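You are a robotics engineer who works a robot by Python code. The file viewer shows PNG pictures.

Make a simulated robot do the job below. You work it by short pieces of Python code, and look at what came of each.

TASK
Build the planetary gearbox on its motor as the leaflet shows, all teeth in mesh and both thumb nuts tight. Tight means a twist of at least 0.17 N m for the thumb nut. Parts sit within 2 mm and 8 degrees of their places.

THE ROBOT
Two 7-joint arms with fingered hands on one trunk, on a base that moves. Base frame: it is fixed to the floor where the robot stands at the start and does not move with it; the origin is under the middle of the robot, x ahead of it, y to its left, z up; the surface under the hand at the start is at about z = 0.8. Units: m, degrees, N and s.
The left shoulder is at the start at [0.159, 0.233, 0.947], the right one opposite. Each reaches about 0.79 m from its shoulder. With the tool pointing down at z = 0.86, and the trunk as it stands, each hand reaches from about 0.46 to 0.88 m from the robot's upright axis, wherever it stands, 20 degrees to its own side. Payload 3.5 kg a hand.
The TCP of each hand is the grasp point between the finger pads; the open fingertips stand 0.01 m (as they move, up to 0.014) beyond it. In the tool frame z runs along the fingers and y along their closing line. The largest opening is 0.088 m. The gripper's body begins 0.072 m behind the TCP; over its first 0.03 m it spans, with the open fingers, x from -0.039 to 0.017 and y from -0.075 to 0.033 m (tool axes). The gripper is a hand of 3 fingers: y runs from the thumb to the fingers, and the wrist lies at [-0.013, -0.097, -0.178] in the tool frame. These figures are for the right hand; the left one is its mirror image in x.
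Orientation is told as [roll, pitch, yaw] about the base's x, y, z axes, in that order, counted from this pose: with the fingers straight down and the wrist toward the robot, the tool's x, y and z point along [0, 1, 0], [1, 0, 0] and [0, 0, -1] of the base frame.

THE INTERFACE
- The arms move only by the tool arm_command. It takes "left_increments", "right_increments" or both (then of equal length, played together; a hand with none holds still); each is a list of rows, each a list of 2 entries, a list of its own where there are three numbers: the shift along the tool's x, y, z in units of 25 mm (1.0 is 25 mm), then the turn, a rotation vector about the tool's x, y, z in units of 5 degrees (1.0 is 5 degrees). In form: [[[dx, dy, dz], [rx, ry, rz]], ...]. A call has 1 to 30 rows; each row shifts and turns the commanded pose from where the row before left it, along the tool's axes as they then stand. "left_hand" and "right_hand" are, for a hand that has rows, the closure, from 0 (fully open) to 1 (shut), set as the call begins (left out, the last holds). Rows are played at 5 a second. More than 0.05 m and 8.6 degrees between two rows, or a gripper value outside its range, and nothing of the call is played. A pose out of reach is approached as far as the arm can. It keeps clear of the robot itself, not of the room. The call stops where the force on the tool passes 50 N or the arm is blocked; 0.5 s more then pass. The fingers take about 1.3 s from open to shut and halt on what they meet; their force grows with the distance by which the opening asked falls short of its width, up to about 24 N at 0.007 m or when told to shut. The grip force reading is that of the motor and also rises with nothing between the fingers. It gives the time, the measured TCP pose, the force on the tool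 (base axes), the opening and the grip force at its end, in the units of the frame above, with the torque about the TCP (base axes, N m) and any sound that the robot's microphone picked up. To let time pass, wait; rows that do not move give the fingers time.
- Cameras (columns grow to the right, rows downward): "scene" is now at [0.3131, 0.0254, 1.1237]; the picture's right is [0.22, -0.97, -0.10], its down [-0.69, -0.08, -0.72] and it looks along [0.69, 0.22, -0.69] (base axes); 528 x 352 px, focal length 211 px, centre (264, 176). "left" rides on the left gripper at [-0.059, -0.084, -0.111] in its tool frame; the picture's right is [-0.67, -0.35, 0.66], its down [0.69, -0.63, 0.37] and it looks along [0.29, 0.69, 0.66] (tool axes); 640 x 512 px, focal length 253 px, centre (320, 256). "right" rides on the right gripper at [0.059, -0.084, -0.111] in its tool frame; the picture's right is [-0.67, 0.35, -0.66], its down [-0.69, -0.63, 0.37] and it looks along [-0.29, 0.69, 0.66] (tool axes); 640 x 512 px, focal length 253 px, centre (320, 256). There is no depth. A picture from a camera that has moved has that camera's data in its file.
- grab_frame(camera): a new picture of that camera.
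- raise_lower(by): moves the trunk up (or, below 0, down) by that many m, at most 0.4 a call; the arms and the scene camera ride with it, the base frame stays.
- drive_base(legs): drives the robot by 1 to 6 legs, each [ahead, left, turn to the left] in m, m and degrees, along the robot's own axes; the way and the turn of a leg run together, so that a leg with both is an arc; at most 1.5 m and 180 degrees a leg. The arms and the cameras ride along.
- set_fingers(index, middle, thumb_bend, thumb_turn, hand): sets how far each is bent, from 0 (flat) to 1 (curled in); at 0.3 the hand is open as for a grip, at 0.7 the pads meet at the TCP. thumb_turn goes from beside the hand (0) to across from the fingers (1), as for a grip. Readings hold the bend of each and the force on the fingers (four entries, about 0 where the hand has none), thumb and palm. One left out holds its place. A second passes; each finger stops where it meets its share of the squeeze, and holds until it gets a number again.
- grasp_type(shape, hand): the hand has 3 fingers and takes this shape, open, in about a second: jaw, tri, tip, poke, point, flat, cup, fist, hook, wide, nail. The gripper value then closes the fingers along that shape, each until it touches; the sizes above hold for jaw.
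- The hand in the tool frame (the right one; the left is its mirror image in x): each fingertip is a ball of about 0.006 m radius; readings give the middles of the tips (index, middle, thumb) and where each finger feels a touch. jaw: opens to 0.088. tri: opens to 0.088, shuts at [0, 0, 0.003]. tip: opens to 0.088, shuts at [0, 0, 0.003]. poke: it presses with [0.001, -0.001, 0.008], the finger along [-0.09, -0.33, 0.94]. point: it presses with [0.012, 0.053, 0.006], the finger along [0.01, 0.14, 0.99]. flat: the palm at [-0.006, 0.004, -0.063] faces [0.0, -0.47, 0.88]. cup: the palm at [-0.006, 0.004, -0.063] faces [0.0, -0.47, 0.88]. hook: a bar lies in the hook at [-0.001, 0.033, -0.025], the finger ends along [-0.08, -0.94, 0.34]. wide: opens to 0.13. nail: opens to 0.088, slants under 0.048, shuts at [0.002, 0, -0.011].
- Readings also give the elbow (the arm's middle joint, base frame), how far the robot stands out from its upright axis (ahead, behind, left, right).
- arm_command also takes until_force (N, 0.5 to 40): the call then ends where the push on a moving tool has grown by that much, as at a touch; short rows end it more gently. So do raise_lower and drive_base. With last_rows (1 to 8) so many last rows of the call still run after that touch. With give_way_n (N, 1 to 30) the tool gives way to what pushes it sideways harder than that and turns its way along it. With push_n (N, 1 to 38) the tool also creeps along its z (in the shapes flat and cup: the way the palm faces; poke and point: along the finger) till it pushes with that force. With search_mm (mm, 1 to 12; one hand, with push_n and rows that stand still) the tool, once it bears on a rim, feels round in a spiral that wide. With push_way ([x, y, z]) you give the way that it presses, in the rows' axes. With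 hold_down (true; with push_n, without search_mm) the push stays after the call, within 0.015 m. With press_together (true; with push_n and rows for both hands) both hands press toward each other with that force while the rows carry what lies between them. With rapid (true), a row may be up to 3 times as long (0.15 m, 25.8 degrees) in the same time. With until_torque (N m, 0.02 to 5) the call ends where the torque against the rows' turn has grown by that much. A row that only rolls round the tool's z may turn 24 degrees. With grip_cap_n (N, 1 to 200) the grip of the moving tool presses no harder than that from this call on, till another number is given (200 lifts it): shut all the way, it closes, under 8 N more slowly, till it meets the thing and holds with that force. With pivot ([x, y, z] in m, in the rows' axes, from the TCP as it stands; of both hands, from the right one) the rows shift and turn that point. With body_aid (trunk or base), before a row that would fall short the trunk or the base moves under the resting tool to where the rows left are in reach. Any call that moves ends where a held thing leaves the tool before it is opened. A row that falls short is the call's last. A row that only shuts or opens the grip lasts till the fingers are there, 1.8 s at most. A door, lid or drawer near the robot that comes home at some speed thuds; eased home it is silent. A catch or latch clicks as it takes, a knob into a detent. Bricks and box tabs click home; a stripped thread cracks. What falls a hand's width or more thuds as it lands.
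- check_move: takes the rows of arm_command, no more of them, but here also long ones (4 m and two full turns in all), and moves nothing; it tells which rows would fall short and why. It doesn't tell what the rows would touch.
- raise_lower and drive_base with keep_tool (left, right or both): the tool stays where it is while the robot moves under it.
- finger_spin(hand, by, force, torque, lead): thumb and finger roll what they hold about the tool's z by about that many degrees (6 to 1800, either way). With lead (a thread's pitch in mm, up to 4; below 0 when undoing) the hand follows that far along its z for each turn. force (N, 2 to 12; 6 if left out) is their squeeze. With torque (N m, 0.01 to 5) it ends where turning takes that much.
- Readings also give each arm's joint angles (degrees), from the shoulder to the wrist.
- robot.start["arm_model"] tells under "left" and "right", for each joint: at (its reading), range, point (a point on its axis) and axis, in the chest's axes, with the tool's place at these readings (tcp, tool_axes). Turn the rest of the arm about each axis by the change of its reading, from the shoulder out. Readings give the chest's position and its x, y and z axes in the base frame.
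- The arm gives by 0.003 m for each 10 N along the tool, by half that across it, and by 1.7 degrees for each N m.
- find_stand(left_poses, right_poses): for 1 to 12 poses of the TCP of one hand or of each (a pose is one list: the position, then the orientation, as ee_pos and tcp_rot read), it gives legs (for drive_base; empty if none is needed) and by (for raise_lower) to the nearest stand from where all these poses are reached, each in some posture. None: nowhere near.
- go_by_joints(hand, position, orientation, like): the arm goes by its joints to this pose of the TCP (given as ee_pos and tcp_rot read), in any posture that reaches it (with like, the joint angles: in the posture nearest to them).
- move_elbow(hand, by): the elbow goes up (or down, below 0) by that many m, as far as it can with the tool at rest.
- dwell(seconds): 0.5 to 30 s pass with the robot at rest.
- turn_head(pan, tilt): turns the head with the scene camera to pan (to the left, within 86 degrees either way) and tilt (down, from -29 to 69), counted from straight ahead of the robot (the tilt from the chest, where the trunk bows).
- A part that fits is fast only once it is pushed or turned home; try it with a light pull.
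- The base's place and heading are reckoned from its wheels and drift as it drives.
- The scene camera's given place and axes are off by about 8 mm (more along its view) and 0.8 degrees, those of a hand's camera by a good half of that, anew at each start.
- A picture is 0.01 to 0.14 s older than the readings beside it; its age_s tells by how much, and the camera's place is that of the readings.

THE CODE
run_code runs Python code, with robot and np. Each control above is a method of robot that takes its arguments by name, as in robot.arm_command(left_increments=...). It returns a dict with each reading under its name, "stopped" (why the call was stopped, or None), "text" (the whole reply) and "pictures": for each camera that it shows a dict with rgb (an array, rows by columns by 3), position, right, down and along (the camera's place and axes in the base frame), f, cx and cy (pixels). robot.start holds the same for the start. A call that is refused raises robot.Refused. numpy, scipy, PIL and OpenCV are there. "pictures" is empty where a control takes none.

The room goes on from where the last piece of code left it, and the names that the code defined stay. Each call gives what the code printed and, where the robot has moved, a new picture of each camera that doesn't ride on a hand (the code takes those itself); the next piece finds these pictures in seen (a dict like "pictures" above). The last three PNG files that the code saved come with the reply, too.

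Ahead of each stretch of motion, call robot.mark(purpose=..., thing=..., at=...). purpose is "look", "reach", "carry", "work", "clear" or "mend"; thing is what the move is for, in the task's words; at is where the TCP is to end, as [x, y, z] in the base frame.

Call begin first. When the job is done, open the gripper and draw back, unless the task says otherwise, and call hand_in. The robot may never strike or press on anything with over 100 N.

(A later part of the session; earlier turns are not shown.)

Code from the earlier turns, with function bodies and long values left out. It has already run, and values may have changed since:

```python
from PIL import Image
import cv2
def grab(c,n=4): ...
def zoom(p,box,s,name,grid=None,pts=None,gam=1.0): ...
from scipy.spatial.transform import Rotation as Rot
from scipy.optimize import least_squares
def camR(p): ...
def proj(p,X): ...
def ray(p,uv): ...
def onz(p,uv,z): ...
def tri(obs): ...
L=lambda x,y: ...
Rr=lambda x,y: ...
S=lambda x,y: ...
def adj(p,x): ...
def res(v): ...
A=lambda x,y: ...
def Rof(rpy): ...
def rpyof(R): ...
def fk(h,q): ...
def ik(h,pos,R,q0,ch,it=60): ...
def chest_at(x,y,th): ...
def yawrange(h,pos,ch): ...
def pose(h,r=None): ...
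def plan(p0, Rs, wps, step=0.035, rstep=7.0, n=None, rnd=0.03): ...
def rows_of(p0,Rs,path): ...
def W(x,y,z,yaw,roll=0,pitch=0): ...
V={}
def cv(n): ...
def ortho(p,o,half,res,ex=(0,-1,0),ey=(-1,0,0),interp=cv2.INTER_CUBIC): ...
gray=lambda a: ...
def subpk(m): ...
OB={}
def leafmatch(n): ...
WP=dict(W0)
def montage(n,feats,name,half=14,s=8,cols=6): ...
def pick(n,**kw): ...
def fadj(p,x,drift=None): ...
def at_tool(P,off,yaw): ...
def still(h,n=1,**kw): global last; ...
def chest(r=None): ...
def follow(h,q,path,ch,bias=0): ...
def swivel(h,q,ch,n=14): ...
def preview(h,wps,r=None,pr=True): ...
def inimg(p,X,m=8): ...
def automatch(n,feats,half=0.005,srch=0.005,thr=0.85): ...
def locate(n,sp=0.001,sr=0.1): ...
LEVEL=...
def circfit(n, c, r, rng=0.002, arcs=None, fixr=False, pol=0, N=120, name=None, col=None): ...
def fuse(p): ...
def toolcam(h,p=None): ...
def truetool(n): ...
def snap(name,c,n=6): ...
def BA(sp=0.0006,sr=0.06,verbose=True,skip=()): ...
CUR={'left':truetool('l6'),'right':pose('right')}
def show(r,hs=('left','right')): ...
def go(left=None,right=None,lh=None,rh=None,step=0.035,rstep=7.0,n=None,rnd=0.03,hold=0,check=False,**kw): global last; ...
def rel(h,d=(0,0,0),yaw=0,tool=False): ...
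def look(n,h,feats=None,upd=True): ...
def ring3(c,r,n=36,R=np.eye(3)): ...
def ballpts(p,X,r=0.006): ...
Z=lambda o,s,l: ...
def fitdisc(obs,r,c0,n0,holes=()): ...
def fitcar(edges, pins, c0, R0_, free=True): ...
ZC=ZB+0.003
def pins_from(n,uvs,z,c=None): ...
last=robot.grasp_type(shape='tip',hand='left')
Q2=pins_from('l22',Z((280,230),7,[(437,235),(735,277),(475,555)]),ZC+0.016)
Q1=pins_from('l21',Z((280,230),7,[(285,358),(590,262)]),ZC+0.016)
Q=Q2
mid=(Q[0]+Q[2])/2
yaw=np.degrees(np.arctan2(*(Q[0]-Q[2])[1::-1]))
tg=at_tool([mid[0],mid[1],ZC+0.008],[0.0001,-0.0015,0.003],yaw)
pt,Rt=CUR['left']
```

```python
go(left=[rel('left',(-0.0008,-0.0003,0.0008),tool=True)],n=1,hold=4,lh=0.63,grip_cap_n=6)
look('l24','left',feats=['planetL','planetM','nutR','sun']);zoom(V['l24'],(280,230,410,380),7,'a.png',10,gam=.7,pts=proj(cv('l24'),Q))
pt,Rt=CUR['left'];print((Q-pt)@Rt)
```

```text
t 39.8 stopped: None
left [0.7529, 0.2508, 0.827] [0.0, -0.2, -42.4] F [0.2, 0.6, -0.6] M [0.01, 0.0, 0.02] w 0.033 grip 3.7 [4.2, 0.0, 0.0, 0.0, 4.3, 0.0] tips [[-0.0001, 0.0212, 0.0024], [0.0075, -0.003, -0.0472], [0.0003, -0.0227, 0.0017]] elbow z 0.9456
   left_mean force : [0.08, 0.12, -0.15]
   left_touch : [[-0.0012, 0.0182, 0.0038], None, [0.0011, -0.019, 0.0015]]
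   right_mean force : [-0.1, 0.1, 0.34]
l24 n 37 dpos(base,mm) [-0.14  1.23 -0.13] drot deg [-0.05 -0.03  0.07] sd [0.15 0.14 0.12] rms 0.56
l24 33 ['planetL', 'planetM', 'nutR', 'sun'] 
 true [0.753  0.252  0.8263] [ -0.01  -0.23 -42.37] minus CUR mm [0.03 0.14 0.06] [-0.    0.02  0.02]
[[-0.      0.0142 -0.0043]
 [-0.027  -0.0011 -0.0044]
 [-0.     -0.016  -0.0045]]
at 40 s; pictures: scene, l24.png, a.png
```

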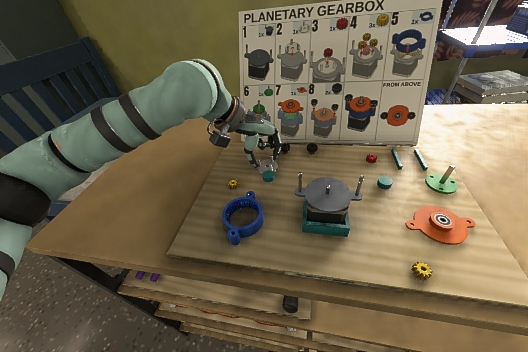

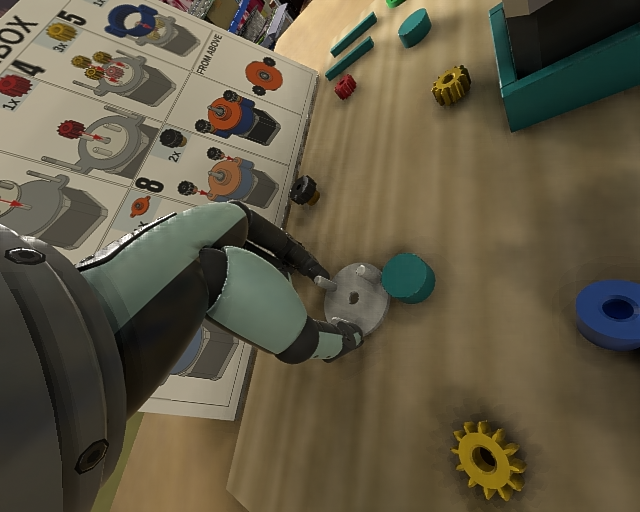

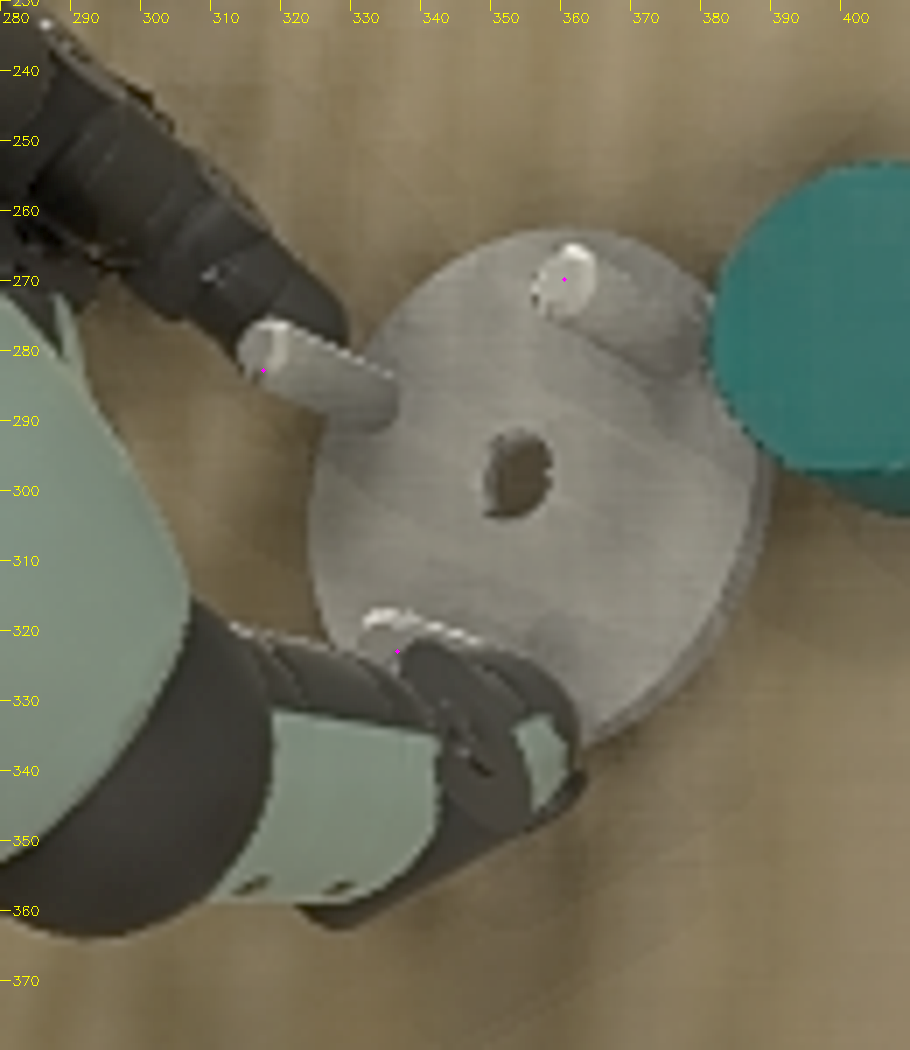

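```python
robot.mark(purpose='carry',thing='planet carrier',at=[0.651,0.119,0.885])
go(left=[rel('left',(0,0,0.012))],n=3)
look('l25','left',feats=['planetL','planetM','nutR','sun']);zoom(V['l25'],(280,230,410,380),7,'a.png',10,gam=.7)
```

```text
t 40.9 stopped: None
left [0.7508, 0.2513, 0.8386] [0.0, -0.2, -42.4] F [-0.2, 0.3, 0.2] M [0.0, -0.04, 0.01] w 0.034 grip 5.4 [1.9, 0.1, 0.0, 0.1, 1.9, 0.1] tips [[0.0, 0.0225, 0.0039], [0.0065, -0.0026, -0.0439], [0.0009, -0.0245, 0.0022]] elbow z 0.9538
   left_touch : [[-0.0006, 0.0185, 0.0038], None, [0.0009, -0.018, 0.0014]]
l25 n 37 dpos(base,mm) [0.66 0.85 0.16] drot deg [-0.12 -0.02  0.12] sd [0.16 0.15 0.12] rms 0.51
l25 34 ['planetL', 'planetM', 'sun'] 
 true [0.7524 0.2519 0.8389] [  0.    -0.24 -42.35] minus CUR mm [-0.63 -0.09  0.61] [ 0.01 -0.    0.01]
at 41 s; pictures: scene, l25.png, a.png
```

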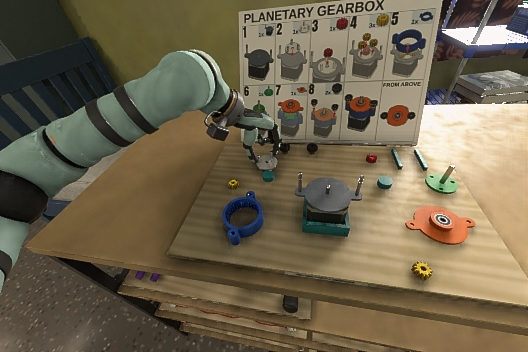

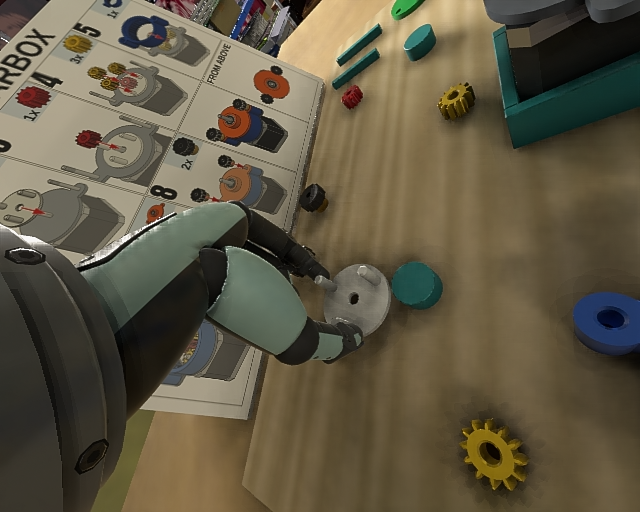

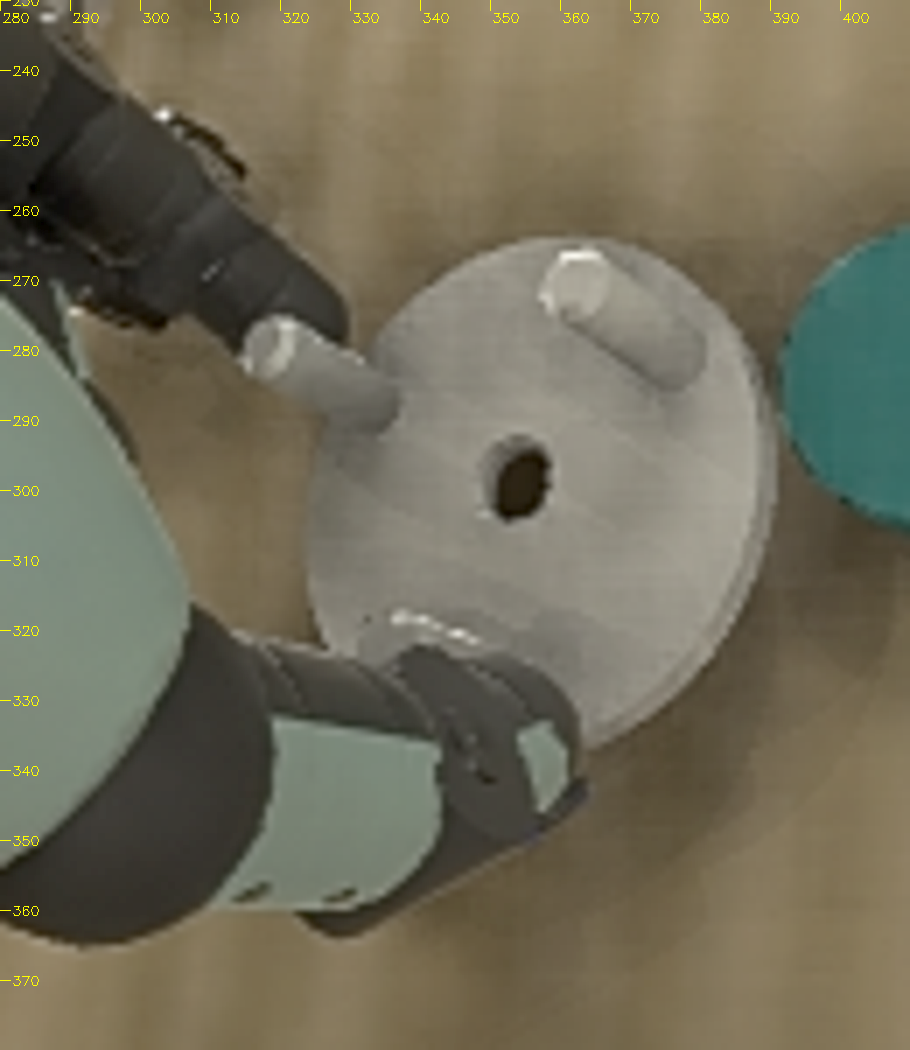

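```python
M=np.array([0.6477,0.1101,0.8700])
tg=at_tool([M[0],M[1],0.897],[-0.009,-0.0005,0.0116],-21)
go(left=[W(0.745,0.24,0.885,-40),W(0.70,0.15,0.925,-28),(tg[0]+[0.004,0,0.012],tg[1]),tg],step=0.03,rnd=0.02,hold=1)
look('l26','left',feats=['planetL','planetM','planetR','nutR','nutL','sun','cover','coverL','coverR','gh1','gh2','gh3','studR_top']);zoom(V['l26'],(280,200,460,400),6,'a.png',10,gam=.7)
```

```text
t 43.8 stopped: None
left [0.6514, 0.1155, 0.9063] [0.0, 0.3, -21.2] F [-0.5, -0.7, -0.6] M [-0.01, 0.01, 0.01] w 0.032 grip 1.6 [3.8, 0.1, 0.1, 0.1, 3.9, 0.1] tips [[0.0001, 0.0224, 0.0035], [0.0068, -0.0026, -0.046], [-0.001, -0.0231, 0.003]] elbow z 1.0444
   left_touch : [[-0.0012, 0.0181, 0.0044], None, [0.0015, -0.0179, 0.002]]
l26 n 37 dpos(base,mm) [ 2.63 -0.6   1.45] drot deg [-0.08 -0.02  0.12] sd [0.3  0.24 0.14] rms 0.38
l26 31 ['planetL', 'planetR', 'cover', 'coverL', 'coverR', 'gh3'] 
 true [0.6538 0.1156 0.9074] [ -0.01   0.38 -21.15] minus CUR mm [ 2.36 -2.68 -1.24] [-0.01  0.38 -0.15]
at 44 s; pictures: scene, l26.png, a.png
```

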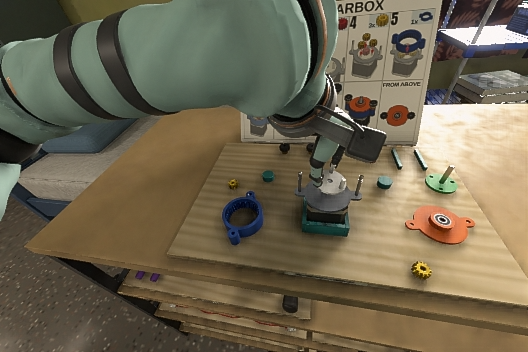

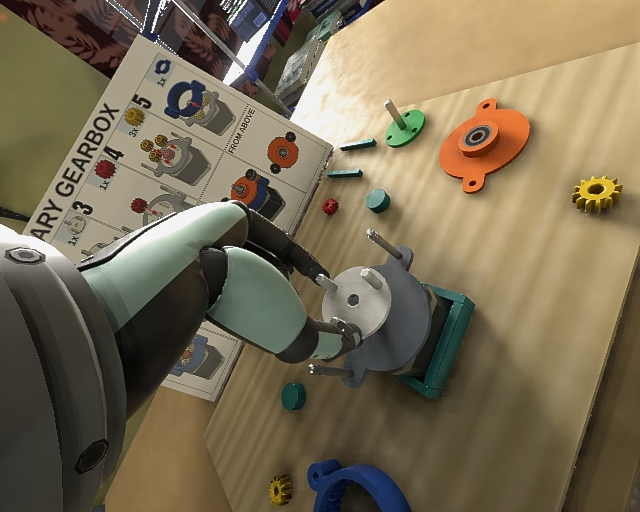

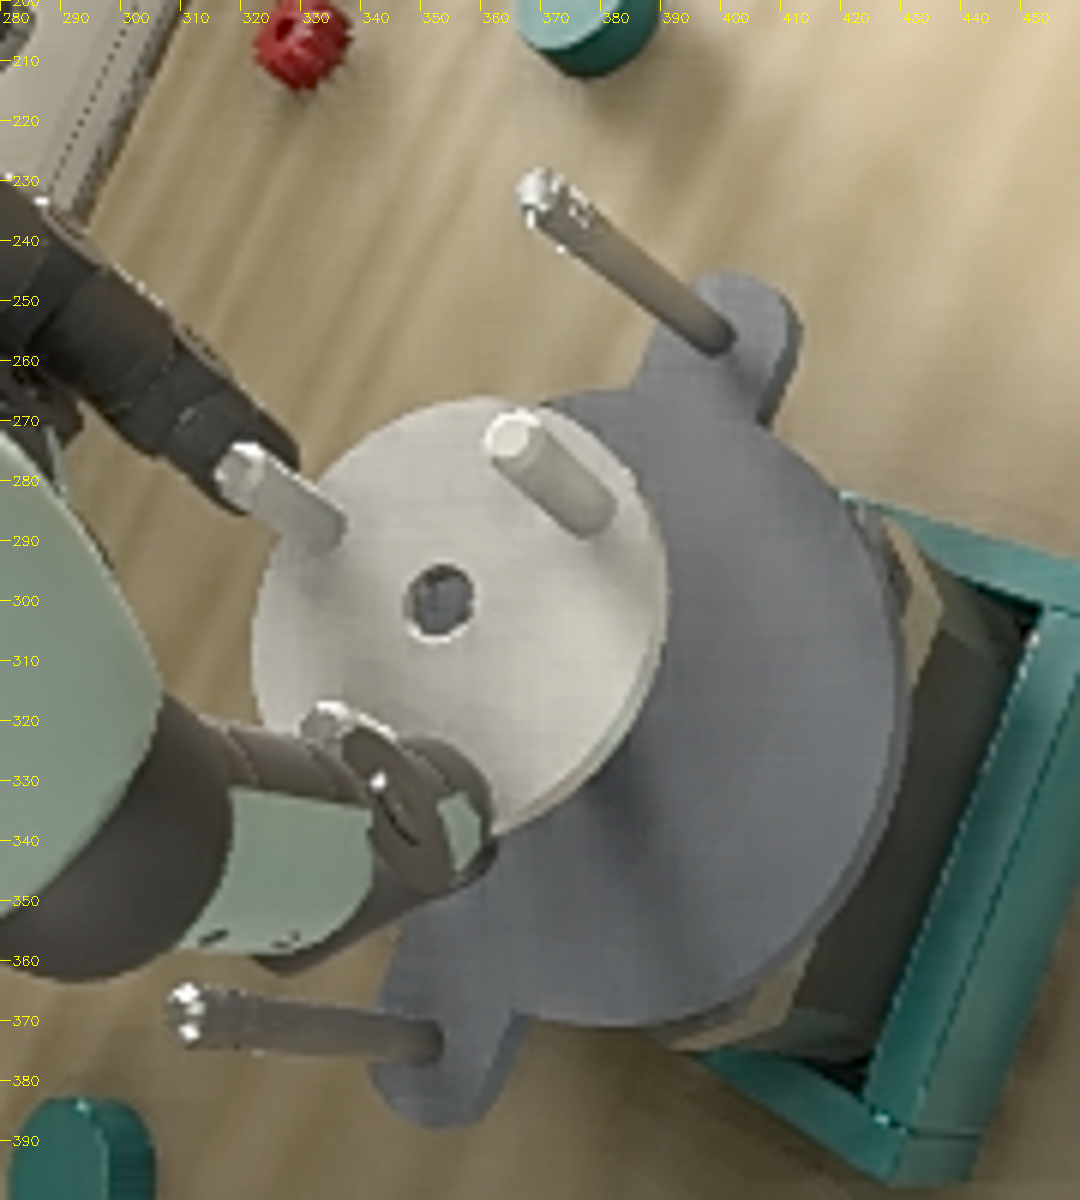

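```python
zz=lambda l:Z((280,200),6,l)
for f,q in zip(['studR_top','studL_top','studR_base','studL_base'],zz([(538,190),(185,1010),(715,337),(425,1042)])): OB[f]['l26']=np.array(q)
KEEP=['l0','r0','s0','l1','r1','s1','l2','l3','l5','l13','l15','l19','l23','l26']
def ba(**k): BA(skip=[v for v in V if v not in KEEP],**k)
ba(sp=0.001)
CUR['left']=truetool('l26')
print(circfit('l26',[0.6477,0.1101,WP['studL_base'][2]],0.034,arcs=[(125,255)],fixr=False))
def fitcar(edges,pins,c0,R0_,th=0.003,H=0.016,r=0.0229):
    def fr(v): return v[:3],R0_@Rot.from_rotvec(v[3:]).as_matrix()
    def res(v):
        c,R=fr(v);out=[]
        for vw,px,off in edges:
            E=proj(cv(vw),ring3(c+off*R[:,2],r,180,R)).astype(np.float32);out+=[cv2.pointPolygonTest(E,(float(q[0]),float(q[1])),True) for q in np.array(px)]
        for vw,k,q,w in pins:
            X=c if k is None else c+R@[0.018*np.cos(k*2*np.pi/3),0.018*np.sin(k*2*np.pi/3),H]
            out+=list(w*(proj(cv(vw),X)-q))
        return np.array(out)
    jac=lambda v:np.array([(res(v+e)-res(v-e))/(2*e.sum()) for e in np.diag([1e-4]*3+[3e-3]*3)]).T
    s=least_squares(res,np.r_[c0,0,0,0],jac=jac,x_scale=[.001]*3+[.05]*3);print(s.fun.round(1));return fr(s.x)
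a=zz([(238,465),(325,720),(511,437),(440,602)])
cc,Rc=fitcar([('l26',zz([(252,650),(262,590),(330,468),(400,415),(480,398),(665,590),(610,740),(560,790)]),0),('l26',zz([(671,600),(625,745),(560,803)]),-0.003)],[('l26',k,a[k],1) for k in range(3)]+[('l26',None,a[3],1)],[0.65,0.107,0.895],Rot.from_euler('z',9,degrees=True).as_matrix())
pt,Rt=CUR['left'];print(cc,Rc[:,2],'in tool',Rt.T@(cc-pt),Rt.T@Rc[:,2],np.degrees(np.arctan2(Rc[1,0],Rc[0,0])))
```

```text
left [-1.5  2.5  1.3  8.  -4.9  2.3] +- [0.3 0.4 1.1 1.6 1.2 1.7]
right [ 0.7 -1.6 -6.8 -4.  -0.4  1.1] +- [1.2 1.  1.2 1.7 1.6 1.9]
scene [ 2.8  4.5  9.1  9.2 -0.5  3.4] +- [1.2 1.2 1.4 1.9 1.9 1.9]
it 5 rms 0.36000409792249577
l1 [-0.   0.2 -0.3] [0.02 0.01 0.01]
r1 [-0.2  0.2  0. ] [-0.01  0.01 -0.01]
s1 [-0.1 -0.1 -0.6] [0.01 0.01 0.  ]
l2 [ 0.3 -0.9  0. ] [ 0.06  0.04 -0.05]
l3 [-0.9  0.3  0.3] [-0.02  0.02 -0.05]
l0 [-0.1 -0.2 -0.3] [ 0.02 -0.02 -0.  ]
r0 [-0.2  0.1  0.7] [ 0. -0.  0.]
s0 [0.3 0.  0.2] [-0.01 -0.01 -0.  ]
l5 [-0.6 -0.2  0.2] [-0.   -0.02 -0.04]
l13 [ 0.3 -0.3 -0.5] [-0.02 -0.01  0.02]
l15 [-0.1 -0.1  0.1] [ 0.02  0.01 -0.05]
l19 [ 0.2  1.1 -0.4] [0.03 0.03 0.06]
l23 [-0.6  0.3 -0.3] [-0.03 -0.01  0.02]
l26 [ 1.8 -0.4  0.9] [-0.09 -0.05  0.07]
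shaft_top [0.6463 0.1103 0.8846] 5
shaft_base [0.6466 0.1108 0.8709] 3
studL_top [0.6403 0.1504 0.9085] 7
studL_base [0.6403 0.1511 0.8708] 4
studR_top [0.6526 0.0694 0.9084] 6
studR_base [0.6537 0.0692 0.8694] 4
green_top [ 0.7702 -0.0793  0.8532] 4
green_base [ 0.7724 -0.0803  0.8141] 3
cover [ 0.6764 -0.0596  0.8234] 5
coverR [ 0.6898 -0.0985  0.8145] 5
coverL [ 0.6634 -0.0207  0.8145] 5
planetR [ 0.5891 -0.0215  0.8223] 5
sun [0.8144 0.0361 0.8223] 18
nutR [0.8188 0.1603 0.8292] 25
nutL [0.8076 0.2216 0.8292] 16
carrier [0.7135 0.2365 0.8259] 8
planetL [0.6739 0.2933 0.8223] 27
ringF [0.6447 0.2417 0.8333] 23
ringN [0.5627 0.2384 0.8333] 3
puck [0.7459 0.0143 0.8223] 5
gh1 [ 0.7833 -0.0666  0.8154] 5
gh2 [ 0.7761 -0.097   0.8154] 4
gh3 [ 0.7534 -0.0755  0.8154] 6
cp1 [0.7222 0.2533 0.8414] 6
cp2 [0.7243 0.2216 0.8414] 6
cp3 [0.6964 0.2358 0.8414] 6
planetM [0.7077 0.1033 0.8222] 21
tips [ 0.0727 -0.2054  0.3612  0.0836 -0.5266  0.2416]
(array([0.6469, 0.1104, 0.8708]), np.float64(0.0346521199104617), np.float64(0.09117854926310454))
[ 0.1  0.2 -0.3 -0.6  0.3 -0.5 -0.9 -0.8  0.7 -0.5  0.2  0.2  0.2 -0.2  1.7  1.2 -0.8  0.1 -0.1]
[0.6483 0.1085 0.8956] [-0.0069 -0.1398  0.9901] in tool [-0.0084 -0.0018  0.0112] [-0.133   0.038  -0.9904] 2.2554607381568585
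at 44 s; pictures: none, as the robot has not moved
```

```python
SH=np.array([0.6465,0.1101,0.8846]);ZP=0.8705
hole_t=np.array([-0.0078,-0.0008,0.0127])
def Rt_y(R,deg): return R@Rot.from_euler('y',deg,degrees=True).as_matrix()
nt=np.array([-0.15,0.02,-0.99]);nt/=np.linalg.norm(nt)
R1=Rof([0,0,-18])
Rg=min([Rt_y(R1,d) for d in(-8.6,8.6)],key=lambda R:-(R@nt)[2]);print(rpyof(Rg),Rg@nt)
go(left=[(SH+[0,0,0.0055]-Rg@hole_t,Rg)],n=3,hold=1)
look('l27','left',feats=['planetL','planetR','sun','cover','coverL','coverR','gh1','gh2','gh3','studR_top','studL_top']);zoom(V['l27'],(280,200,460,400),6,'a.png',10,gam=.7,pts=proj(cv('l27'),[SH,WP['studL_top'],WP['studR_top'],CUR['left'][0]+CUR['left'][1]@hole_t]))
```

```text
[ -8.6   0.  -18. ] [ 0.0189 -0.0064  0.9998]
t 45.1 stopped: None
left [0.6492, 0.1214, 0.9024] [-8.6, -0.1, -17.5] F [-0.1, 0.7, 0.0] M [0.02, 0.04, 0.05] w 0.0316 grip 1.8 [1.9, 0.1, 0.0, 0.0, 1.9, 0.1] tips [[-0.0008, 0.0221, 0.0037], [0.0068, -0.0035, -0.0443], [0.0002, -0.0231, 0.0032]] elbow z 1.0307
   left_touch : [[-0.0013, 0.0183, 0.0043], None, [0.0014, -0.0175, 0.003]]
l27 n 47 dpos(base,mm) [-0.29 -1.54  0.19] drot deg [ 0.01 -0.    0.05] sd [0.29 0.2  0.14] rms 0.26
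l27 39 ['planetL', 'planetR', 'cover', 'coverL', 'coverR', 'gh1', 'gh2', 'gh3'] 
 true [0.6489 0.1194 0.9025] [ -8.53  -0.11 -17.59] minus CUR mm [-1.31  0.45  1.  ] [ 0.07 -0.11  0.41]
at 45 s; pictures: scene, l27.png, a.png
```

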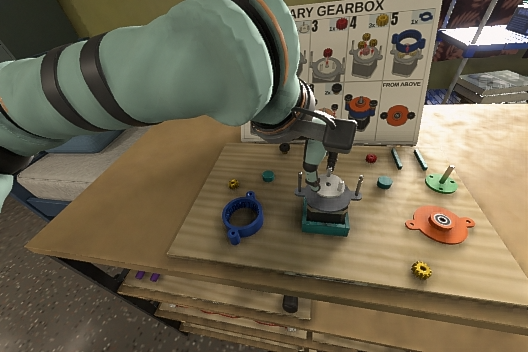

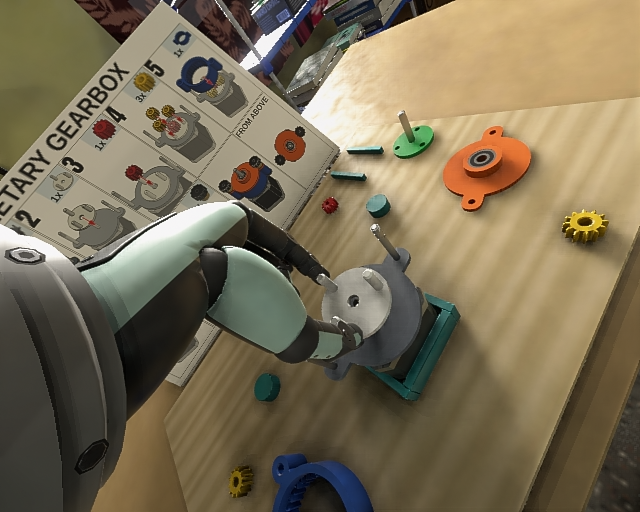

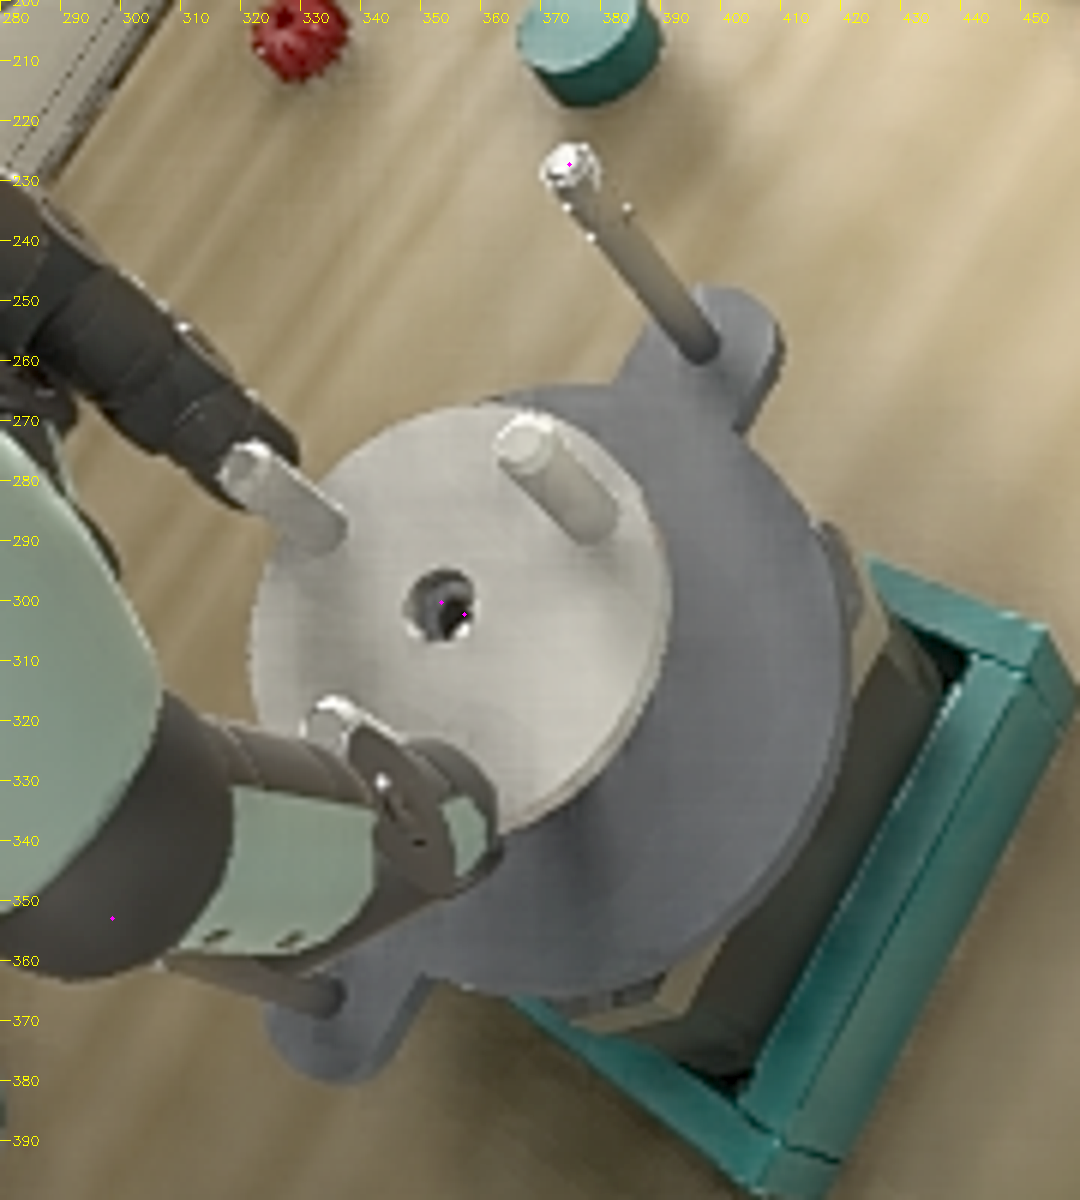

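```python
def intool(h,uv,z):
    return onz(toolcam(h),uv,z)
hole_t=intool('left',zz([(440,605)])[0],0.0129);pt,Rt=CUR['left'];print(hole_t,pt+Rt@hole_t-SH)
go(left=[(SH+[0,0,0.004]-Rt@hole_t,Rt)],n=2,hold=1)
FE=['planetL','planetR','sun','cover','coverL','coverR','gh1','gh2','gh3']
look('l28','left',feats=FE);zoom(V['l28'],(320,265,400,345),12,'a.png',10,gam=.7,pts=np.vstack([proj(cv('l28'),[SH,CUR['left'][0]+CUR['left'][1]@hole_t]),proj(cv('l28'),ring3(SH,0.003,16))]))
pt,Rt=CUR['left'];print(pt+Rt@hole_t-SH)
```

```text
[-0.0075 -0.0009  0.0129] [-0.0012  0.0007  0.0062]
t 45.8 stopped: None
left [0.6506, 0.12, 0.9] [-8.4, -0.1, -17.6] F [0.0, -0.2, -0.1] M [0.02, 0.0, 0.01] w 0.0305 grip 0.5 [1.1, 0.1, 0.1, 0.1, 1.2, 0.1] tips [[-0.0008, 0.0221, 0.0037], [0.0065, -0.0031, -0.0412], [-0.0004, -0.0239, 0.0034]] elbow z 1.0343
   left_touch : [[-0.0005, 0.018, 0.0047], None, [0.0018, -0.0176, 0.0036]]
l28 n 46 dpos(base,mm) [ 0.28 -1.37  0.93] drot deg [-0.04  0.02 -0.01] sd [0.25 0.18 0.13] rms 0.25
l28 38 ['planetL', 'planetR', 'cover', 'coverL', 'coverR', 'gh1', 'gh2', 'gh3'] 
 true [0.6506 0.1182 0.9001] [ -8.47  -0.11 -17.57] minus CUR mm [ 0.41 -0.5  -0.1 ] [ 0.06 -0.    0.02]
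[ 0.0004 -0.0005  0.0039]
at 46 s; pictures: scene, l28.png, a.png
```

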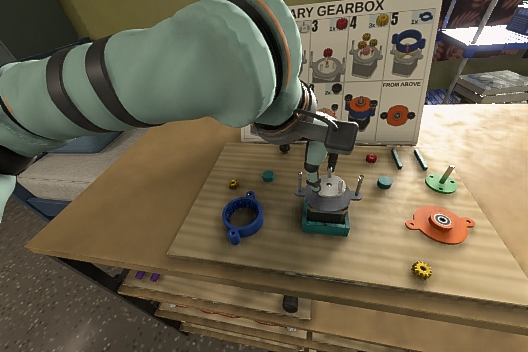

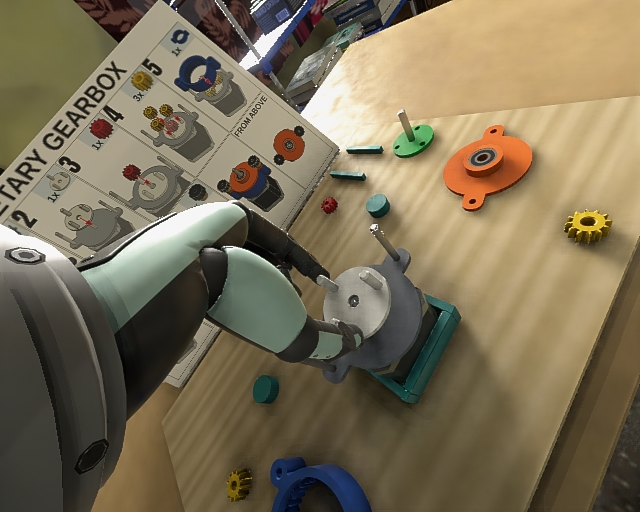

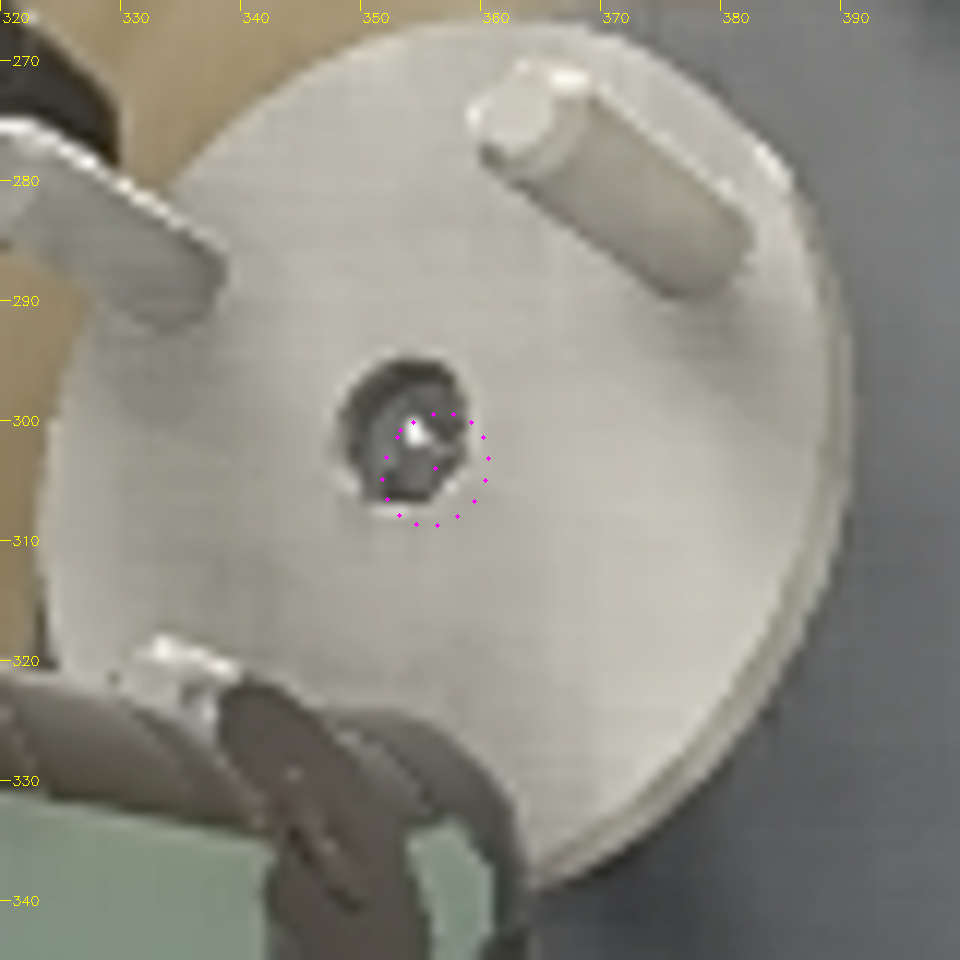

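```python
go(left=[rel('left',(-0.0004,0.0005,-0.001)),rel('left',(-0.0004,0.0005,-0.007))],n=3,rnd=0.001)
look('l29','left',feats=FE);zoom(V['l29'],(310,255,410,355),9,'a.png',10,gam=.7,pts=np.vstack([proj(cv('l29'),[SH])]))
```

```text
t 46.8 stopped: stopped in row 3 (left hand): the held thing left the tool; the commanded pose is now the measured one
left [0.6504, 0.1191, 0.8977] [-8.4, -0.1, -17.6] F [-0.1, 0.7, 0.3] M [-0.01, -0.01, 0.01] w 0.0302 grip 0.0 [0.0, 0.2, 0.1, 0.0, 0.0, 0.0] tips [[-0.0008, 0.0223, 0.0037], [0.0069, -0.0033, -0.0384], [-0.001, -0.0232, 0.0025]] elbow z 1.0301
   stopped in row 3 (left hand) : the held thing left the tool; the commanded pose is now the measured one
 CUR from reading left
l29 n 48 dpos(base,mm) [0.81 0.13 0.56] drot deg [ 0.05 -0.03  0.03] sd [0.28 0.18 0.13] rms 0.38
l29 39 ['planetL', 'planetR', 'sun', 'cover', 'coverL', 'coverR', 'gh1', 'gh2', 'gh3'] 
 true [0.6512 0.1191 0.898 ] [ -8.49  -0.11 -17.59] minus CUR mm [0.82 0.01 0.26] [-0.09 -0.01  0.01]
at 47 s; pictures: scene, l29.png, a.png
```

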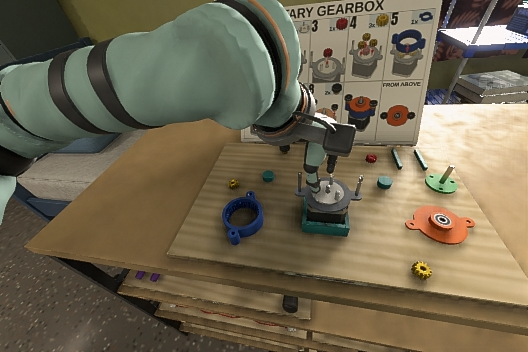

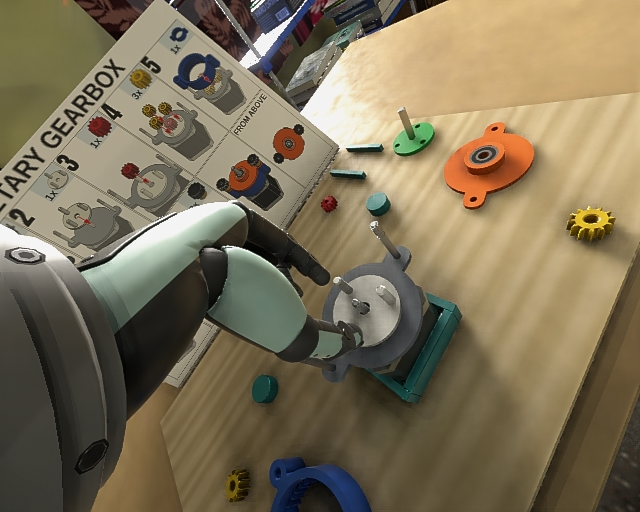

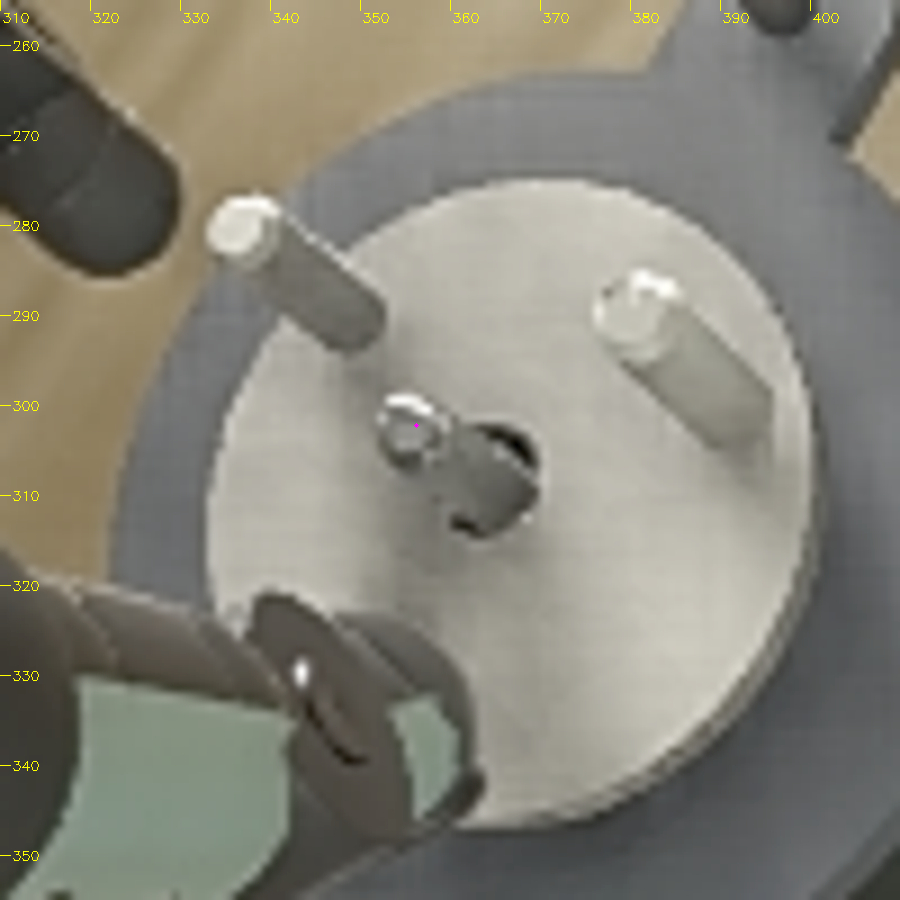

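```python
zz=lambda l:Z((310,255),9,l)
a=zz([(238,227),(630,315)])
cc,Rc=fitcar([('l29',zz([(206,540),(222,420),(440,196),(540,178),(650,197),(740,260),(805,400)]),0),('l29',zz([(820,560),(760,705),(600,815),(520,829)]),-0.003)],[('l29',0,a[0],1),('l29',2,a[1],1)],[0.6465,0.11,0.874],Rot.from_euler('z',0,degrees=True).as_matrix())
print(cc,Rc[:,2],np.degrees(np.arctan2(Rc[1,0],Rc[0,0])))
def omont(items,name,half=0.008,res=0.00005,gam=.7,cols=4,circ=()):
    T=[]
    for n,X in items:
        a=np.ascontiguousarray((255*(ortho(cv(n),X,half,res)/255.)**gam).astype(np.uint8));c=int(half/res)
        cv2.circle(a,(c,c),2,(255,0,255),-1);cv2.putText(a,n,(2,14),0,0.5,(0,255,255),1)
        for r in circ:
            for t in np.arange(0,360,15): cv2.circle(a,(int(c-r/res*np.sin(np.radians(t))),int(c-r/res*np.cos(np.radians(t)))),1,(0,255,255),-1)
        T.append(a)
    cols=min(cols,len(T))
    while len(T)%cols:T.append(T[0]*0)
    Image.fromarray(np.vstack([np.hstack(T[i:i+cols]) for i in range(0,len(T),cols)])).save(name)
omont([('l29',SH),('l2',SH),('r1',SH),('l0',SH),('l29',[SH[0],SH[1],0.8735]),('l2',[SH[0],SH[1],0.8705]),('l3',[SH[0],SH[1],0.8705]),('l3',SH)],'a.png',circ=(0.003,))
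omont([(n,WP['sun']) for n in('l2','l3','l5','l15','l19','l26','l29','r1')],'b.png',half=0.013,res=0.00008,circ=(0.003,))
```

```text
[ 0.2 -0.4 -0.   0.2  0.1  0.   0.3  0.  -1.  -0.   0.5 -0.   0.2  0.3  0.1]
[0.6445 0.1101 0.877 ] [0.0198 0.0106 0.9997] -10.183002283116574
at 47 s; pictures: a.png, b.png
```

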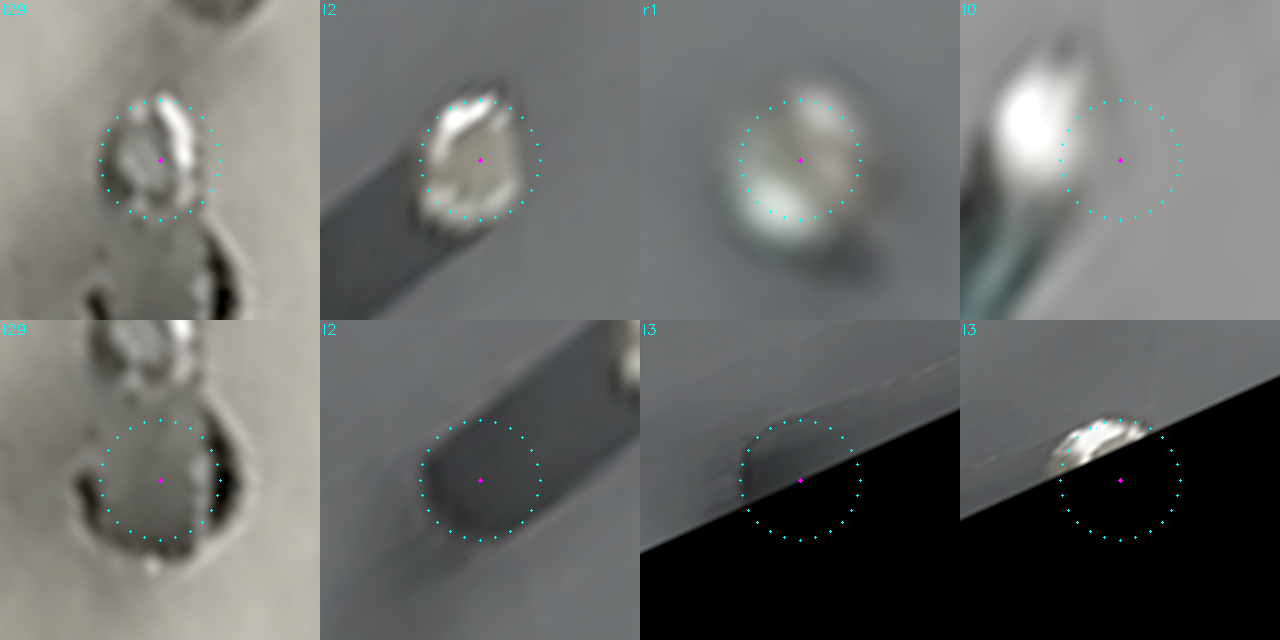

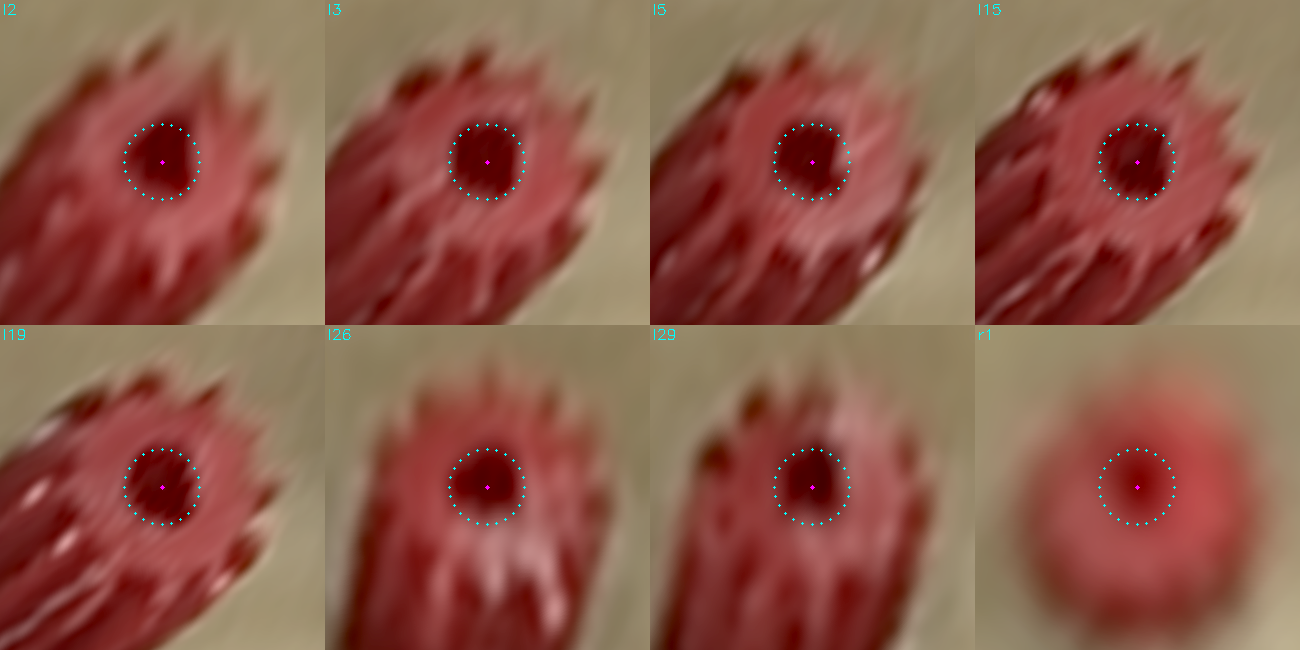

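```python
MF=['studL_top','studR_top','studL_base','studR_base']
montage('l29',['studL_top','studR_top','studL_base','studR_base','shaft_top','ringF','planetR','cover','coverL','coverR','green_top','puck'],'a.png',half=16,s=7,cols=6)
def resid():
    rows=[]
    for f in OB:
        for v,uv in OB[f].items():
            if v in KEEP and v[0]=='l' and v!='l0' and f in WP:
                e=proj(cv(v),WP[f])-uv;d=uv-[320,256];r=np.linalg.norm(d);rows.append((r,e@d/r,f.startswith('lf')))
    rows=np.array(rows)
    for a in range(0,400,50):
        m=(rows[:,0]>=a)&(rows[:,0]<a+50)
        if m.any(): print(a,m.sum(),rows[m,1].mean().round(3),rows[m,1].std().round(3))
resid()
for f in OB:
    if not f.startswith('lf'): print(f,{v:(proj(cv(v),WP[f])-uv).round(1).tolist() for v,uv in OB[f].items() if v in KEEP and v[1:]!='0' and abs(proj(cv(v),WP[f])-uv).max()>0.5})
```

```text
0 3 0.081 0.017
50 31 0.007 0.192
100 58 -0.006 0.065
150 92 0.008 0.08
200 92 0.001 0.075
250 60 -0.007 0.065
300 27 0.001 0.054
350 5 -0.012 0.022
shaft_top {}
shaft_base {}
studL_top {'r1': [0.7, -0.3]}
studL_base {}
studR_top {}
studR_base {}
green_top {}
green_base {}
cover {}
coverR {}
coverL {}
planetR {}
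sun {}
nutR {}
nutL {}
carrier {}
planetL {'l2': [-0.2, 0.6]}
ringF {}
ringN {}
puck {}
gh1 {}
gh2 {}
gh3 {}
cp1 {}
cp2 {}
cp3 {'l2': [-0.7, 0.2], 'l3': [0.6, -0.3]}
planetM {}
at 47 s; pictures: a.png
```

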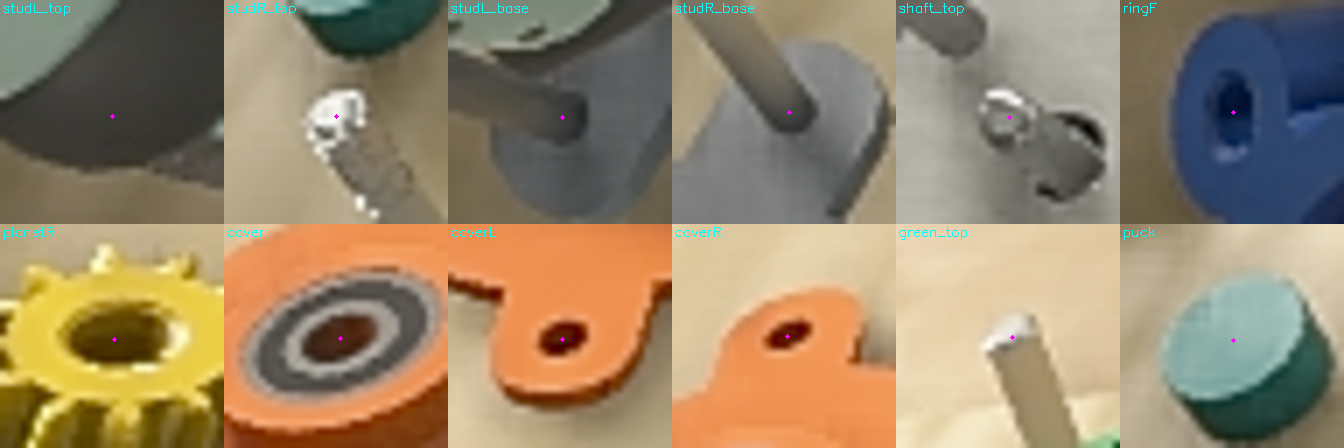

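```python
pick('l29',shaft_top=(1005,116),studR_top=(335,115),studL_base=(563,117),studR_base=(790,111),green_top=(1011,335),puck=(1232,339),ringF=(1230,111))
KEEP+=['l29'];LEVEL.append(('studL_base','studR_base'))
ba(sp=0.001,verbose=False);print({k:WP[k] for k in['shaft_top','studL_top','studR_top','studL_base','studR_base','sun','planetL','planetM','planetR']})
for z in(0.869,0.871,0.873):
    print(z,circfit('l29',[0.6465,0.11,z],0.0345,arcs=[(-50,40)]+[(150,250)]),circfit('l2',[0.6465,0.11,z],0.0345,arcs=[(-60,60),(120,250)]),sep='\n   ')
for z in(0.873,0.875,0.877): print(z,circfit('l29',[0.6465,0.11,z],0.023,arcs=[(-110,-25),(5,70)]),onz(cv('l29'),(364.1,308.7),z))
```

```text
left [-1.5  2.5  1.3  8.3 -4.9  2.8] +- [0.3 0.3 1.1 1.5 1.1 1.6]
right [ 0.6 -1.6 -6.9 -4.4 -0.2  1.4] +- [1.2 1.  1.2 1.6 1.5 1.8]
scene [ 2.7  4.6  9.   9.2 -0.1  3.8] +- [1.2 1.2 1.4 1.9 1.9 1.8]
it 5 rms 0.36292139369544135
tips [ 0.0668 -0.204   0.3576  0.0953 -0.5194  0.2434]
{'shaft_top': array([0.6462, 0.1104, 0.8847]), 'studL_top': array([0.6402, 0.1504, 0.9084]), 'studR_top': array([0.6525, 0.0694, 0.9083]), 'studL_base': array([0.6405, 0.1512, 0.8702]), 'studR_base': array([0.6529, 0.0693, 0.8702]), 'sun': array([0.8143, 0.0361, 0.8222]), 'planetL': array([0.6739, 0.2933, 0.8222]), 'planetM': array([0.7077, 0.1033, 0.8221]), 'planetR': array([ 0.5888, -0.0214,  0.8222])}
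0.869
   (array([0.6462, 0.1103, 0.869 ]), np.float64(0.03499019311096465), np.float64(0.16512361885614657))
   (array([0.647 , 0.1091, 0.869 ]), np.float64(0.03422808086578572), np.float64(0.09676978313461969))
0.871
   (array([0.645 , 0.1103, 0.871 ]), np.float64(0.03448355133760385), np.float64(0.13267129591551519))
   (array([0.646 , 0.1105, 0.871 ]), np.float64(0.03388674910186573), np.float64(0.09748969521377465))
0.873
   (array([0.6446, 0.1101, 0.873 ]), np.float64(0.03336691964217293), np.float64(0.08177046508256113))
   (array([0.6449, 0.1118, 0.873 ]), np.float64(0.033568205333447725), np.float64(0.10094031534963258))
0.873 (array([0.6466, 0.11  , 0.873 ]), np.float64(0.023104573314689573), np.float64(0.07865494028750156)) [0.6464 0.1103 0.873 ]
0.875 (array([0.6454, 0.11  , 0.875 ]), np.float64(0.02276187204398145), np.float64(0.07852397303278677)) [0.6452 0.1103 0.875 ]
0.877 (array([0.644, 0.11 , 0.877]), np.float64(0.02250173930951125), np.float64(0.060715393219713115)) [0.6439 0.1103 0.877 ]
at 47 s; pictures: none, as the robot has not moved
```

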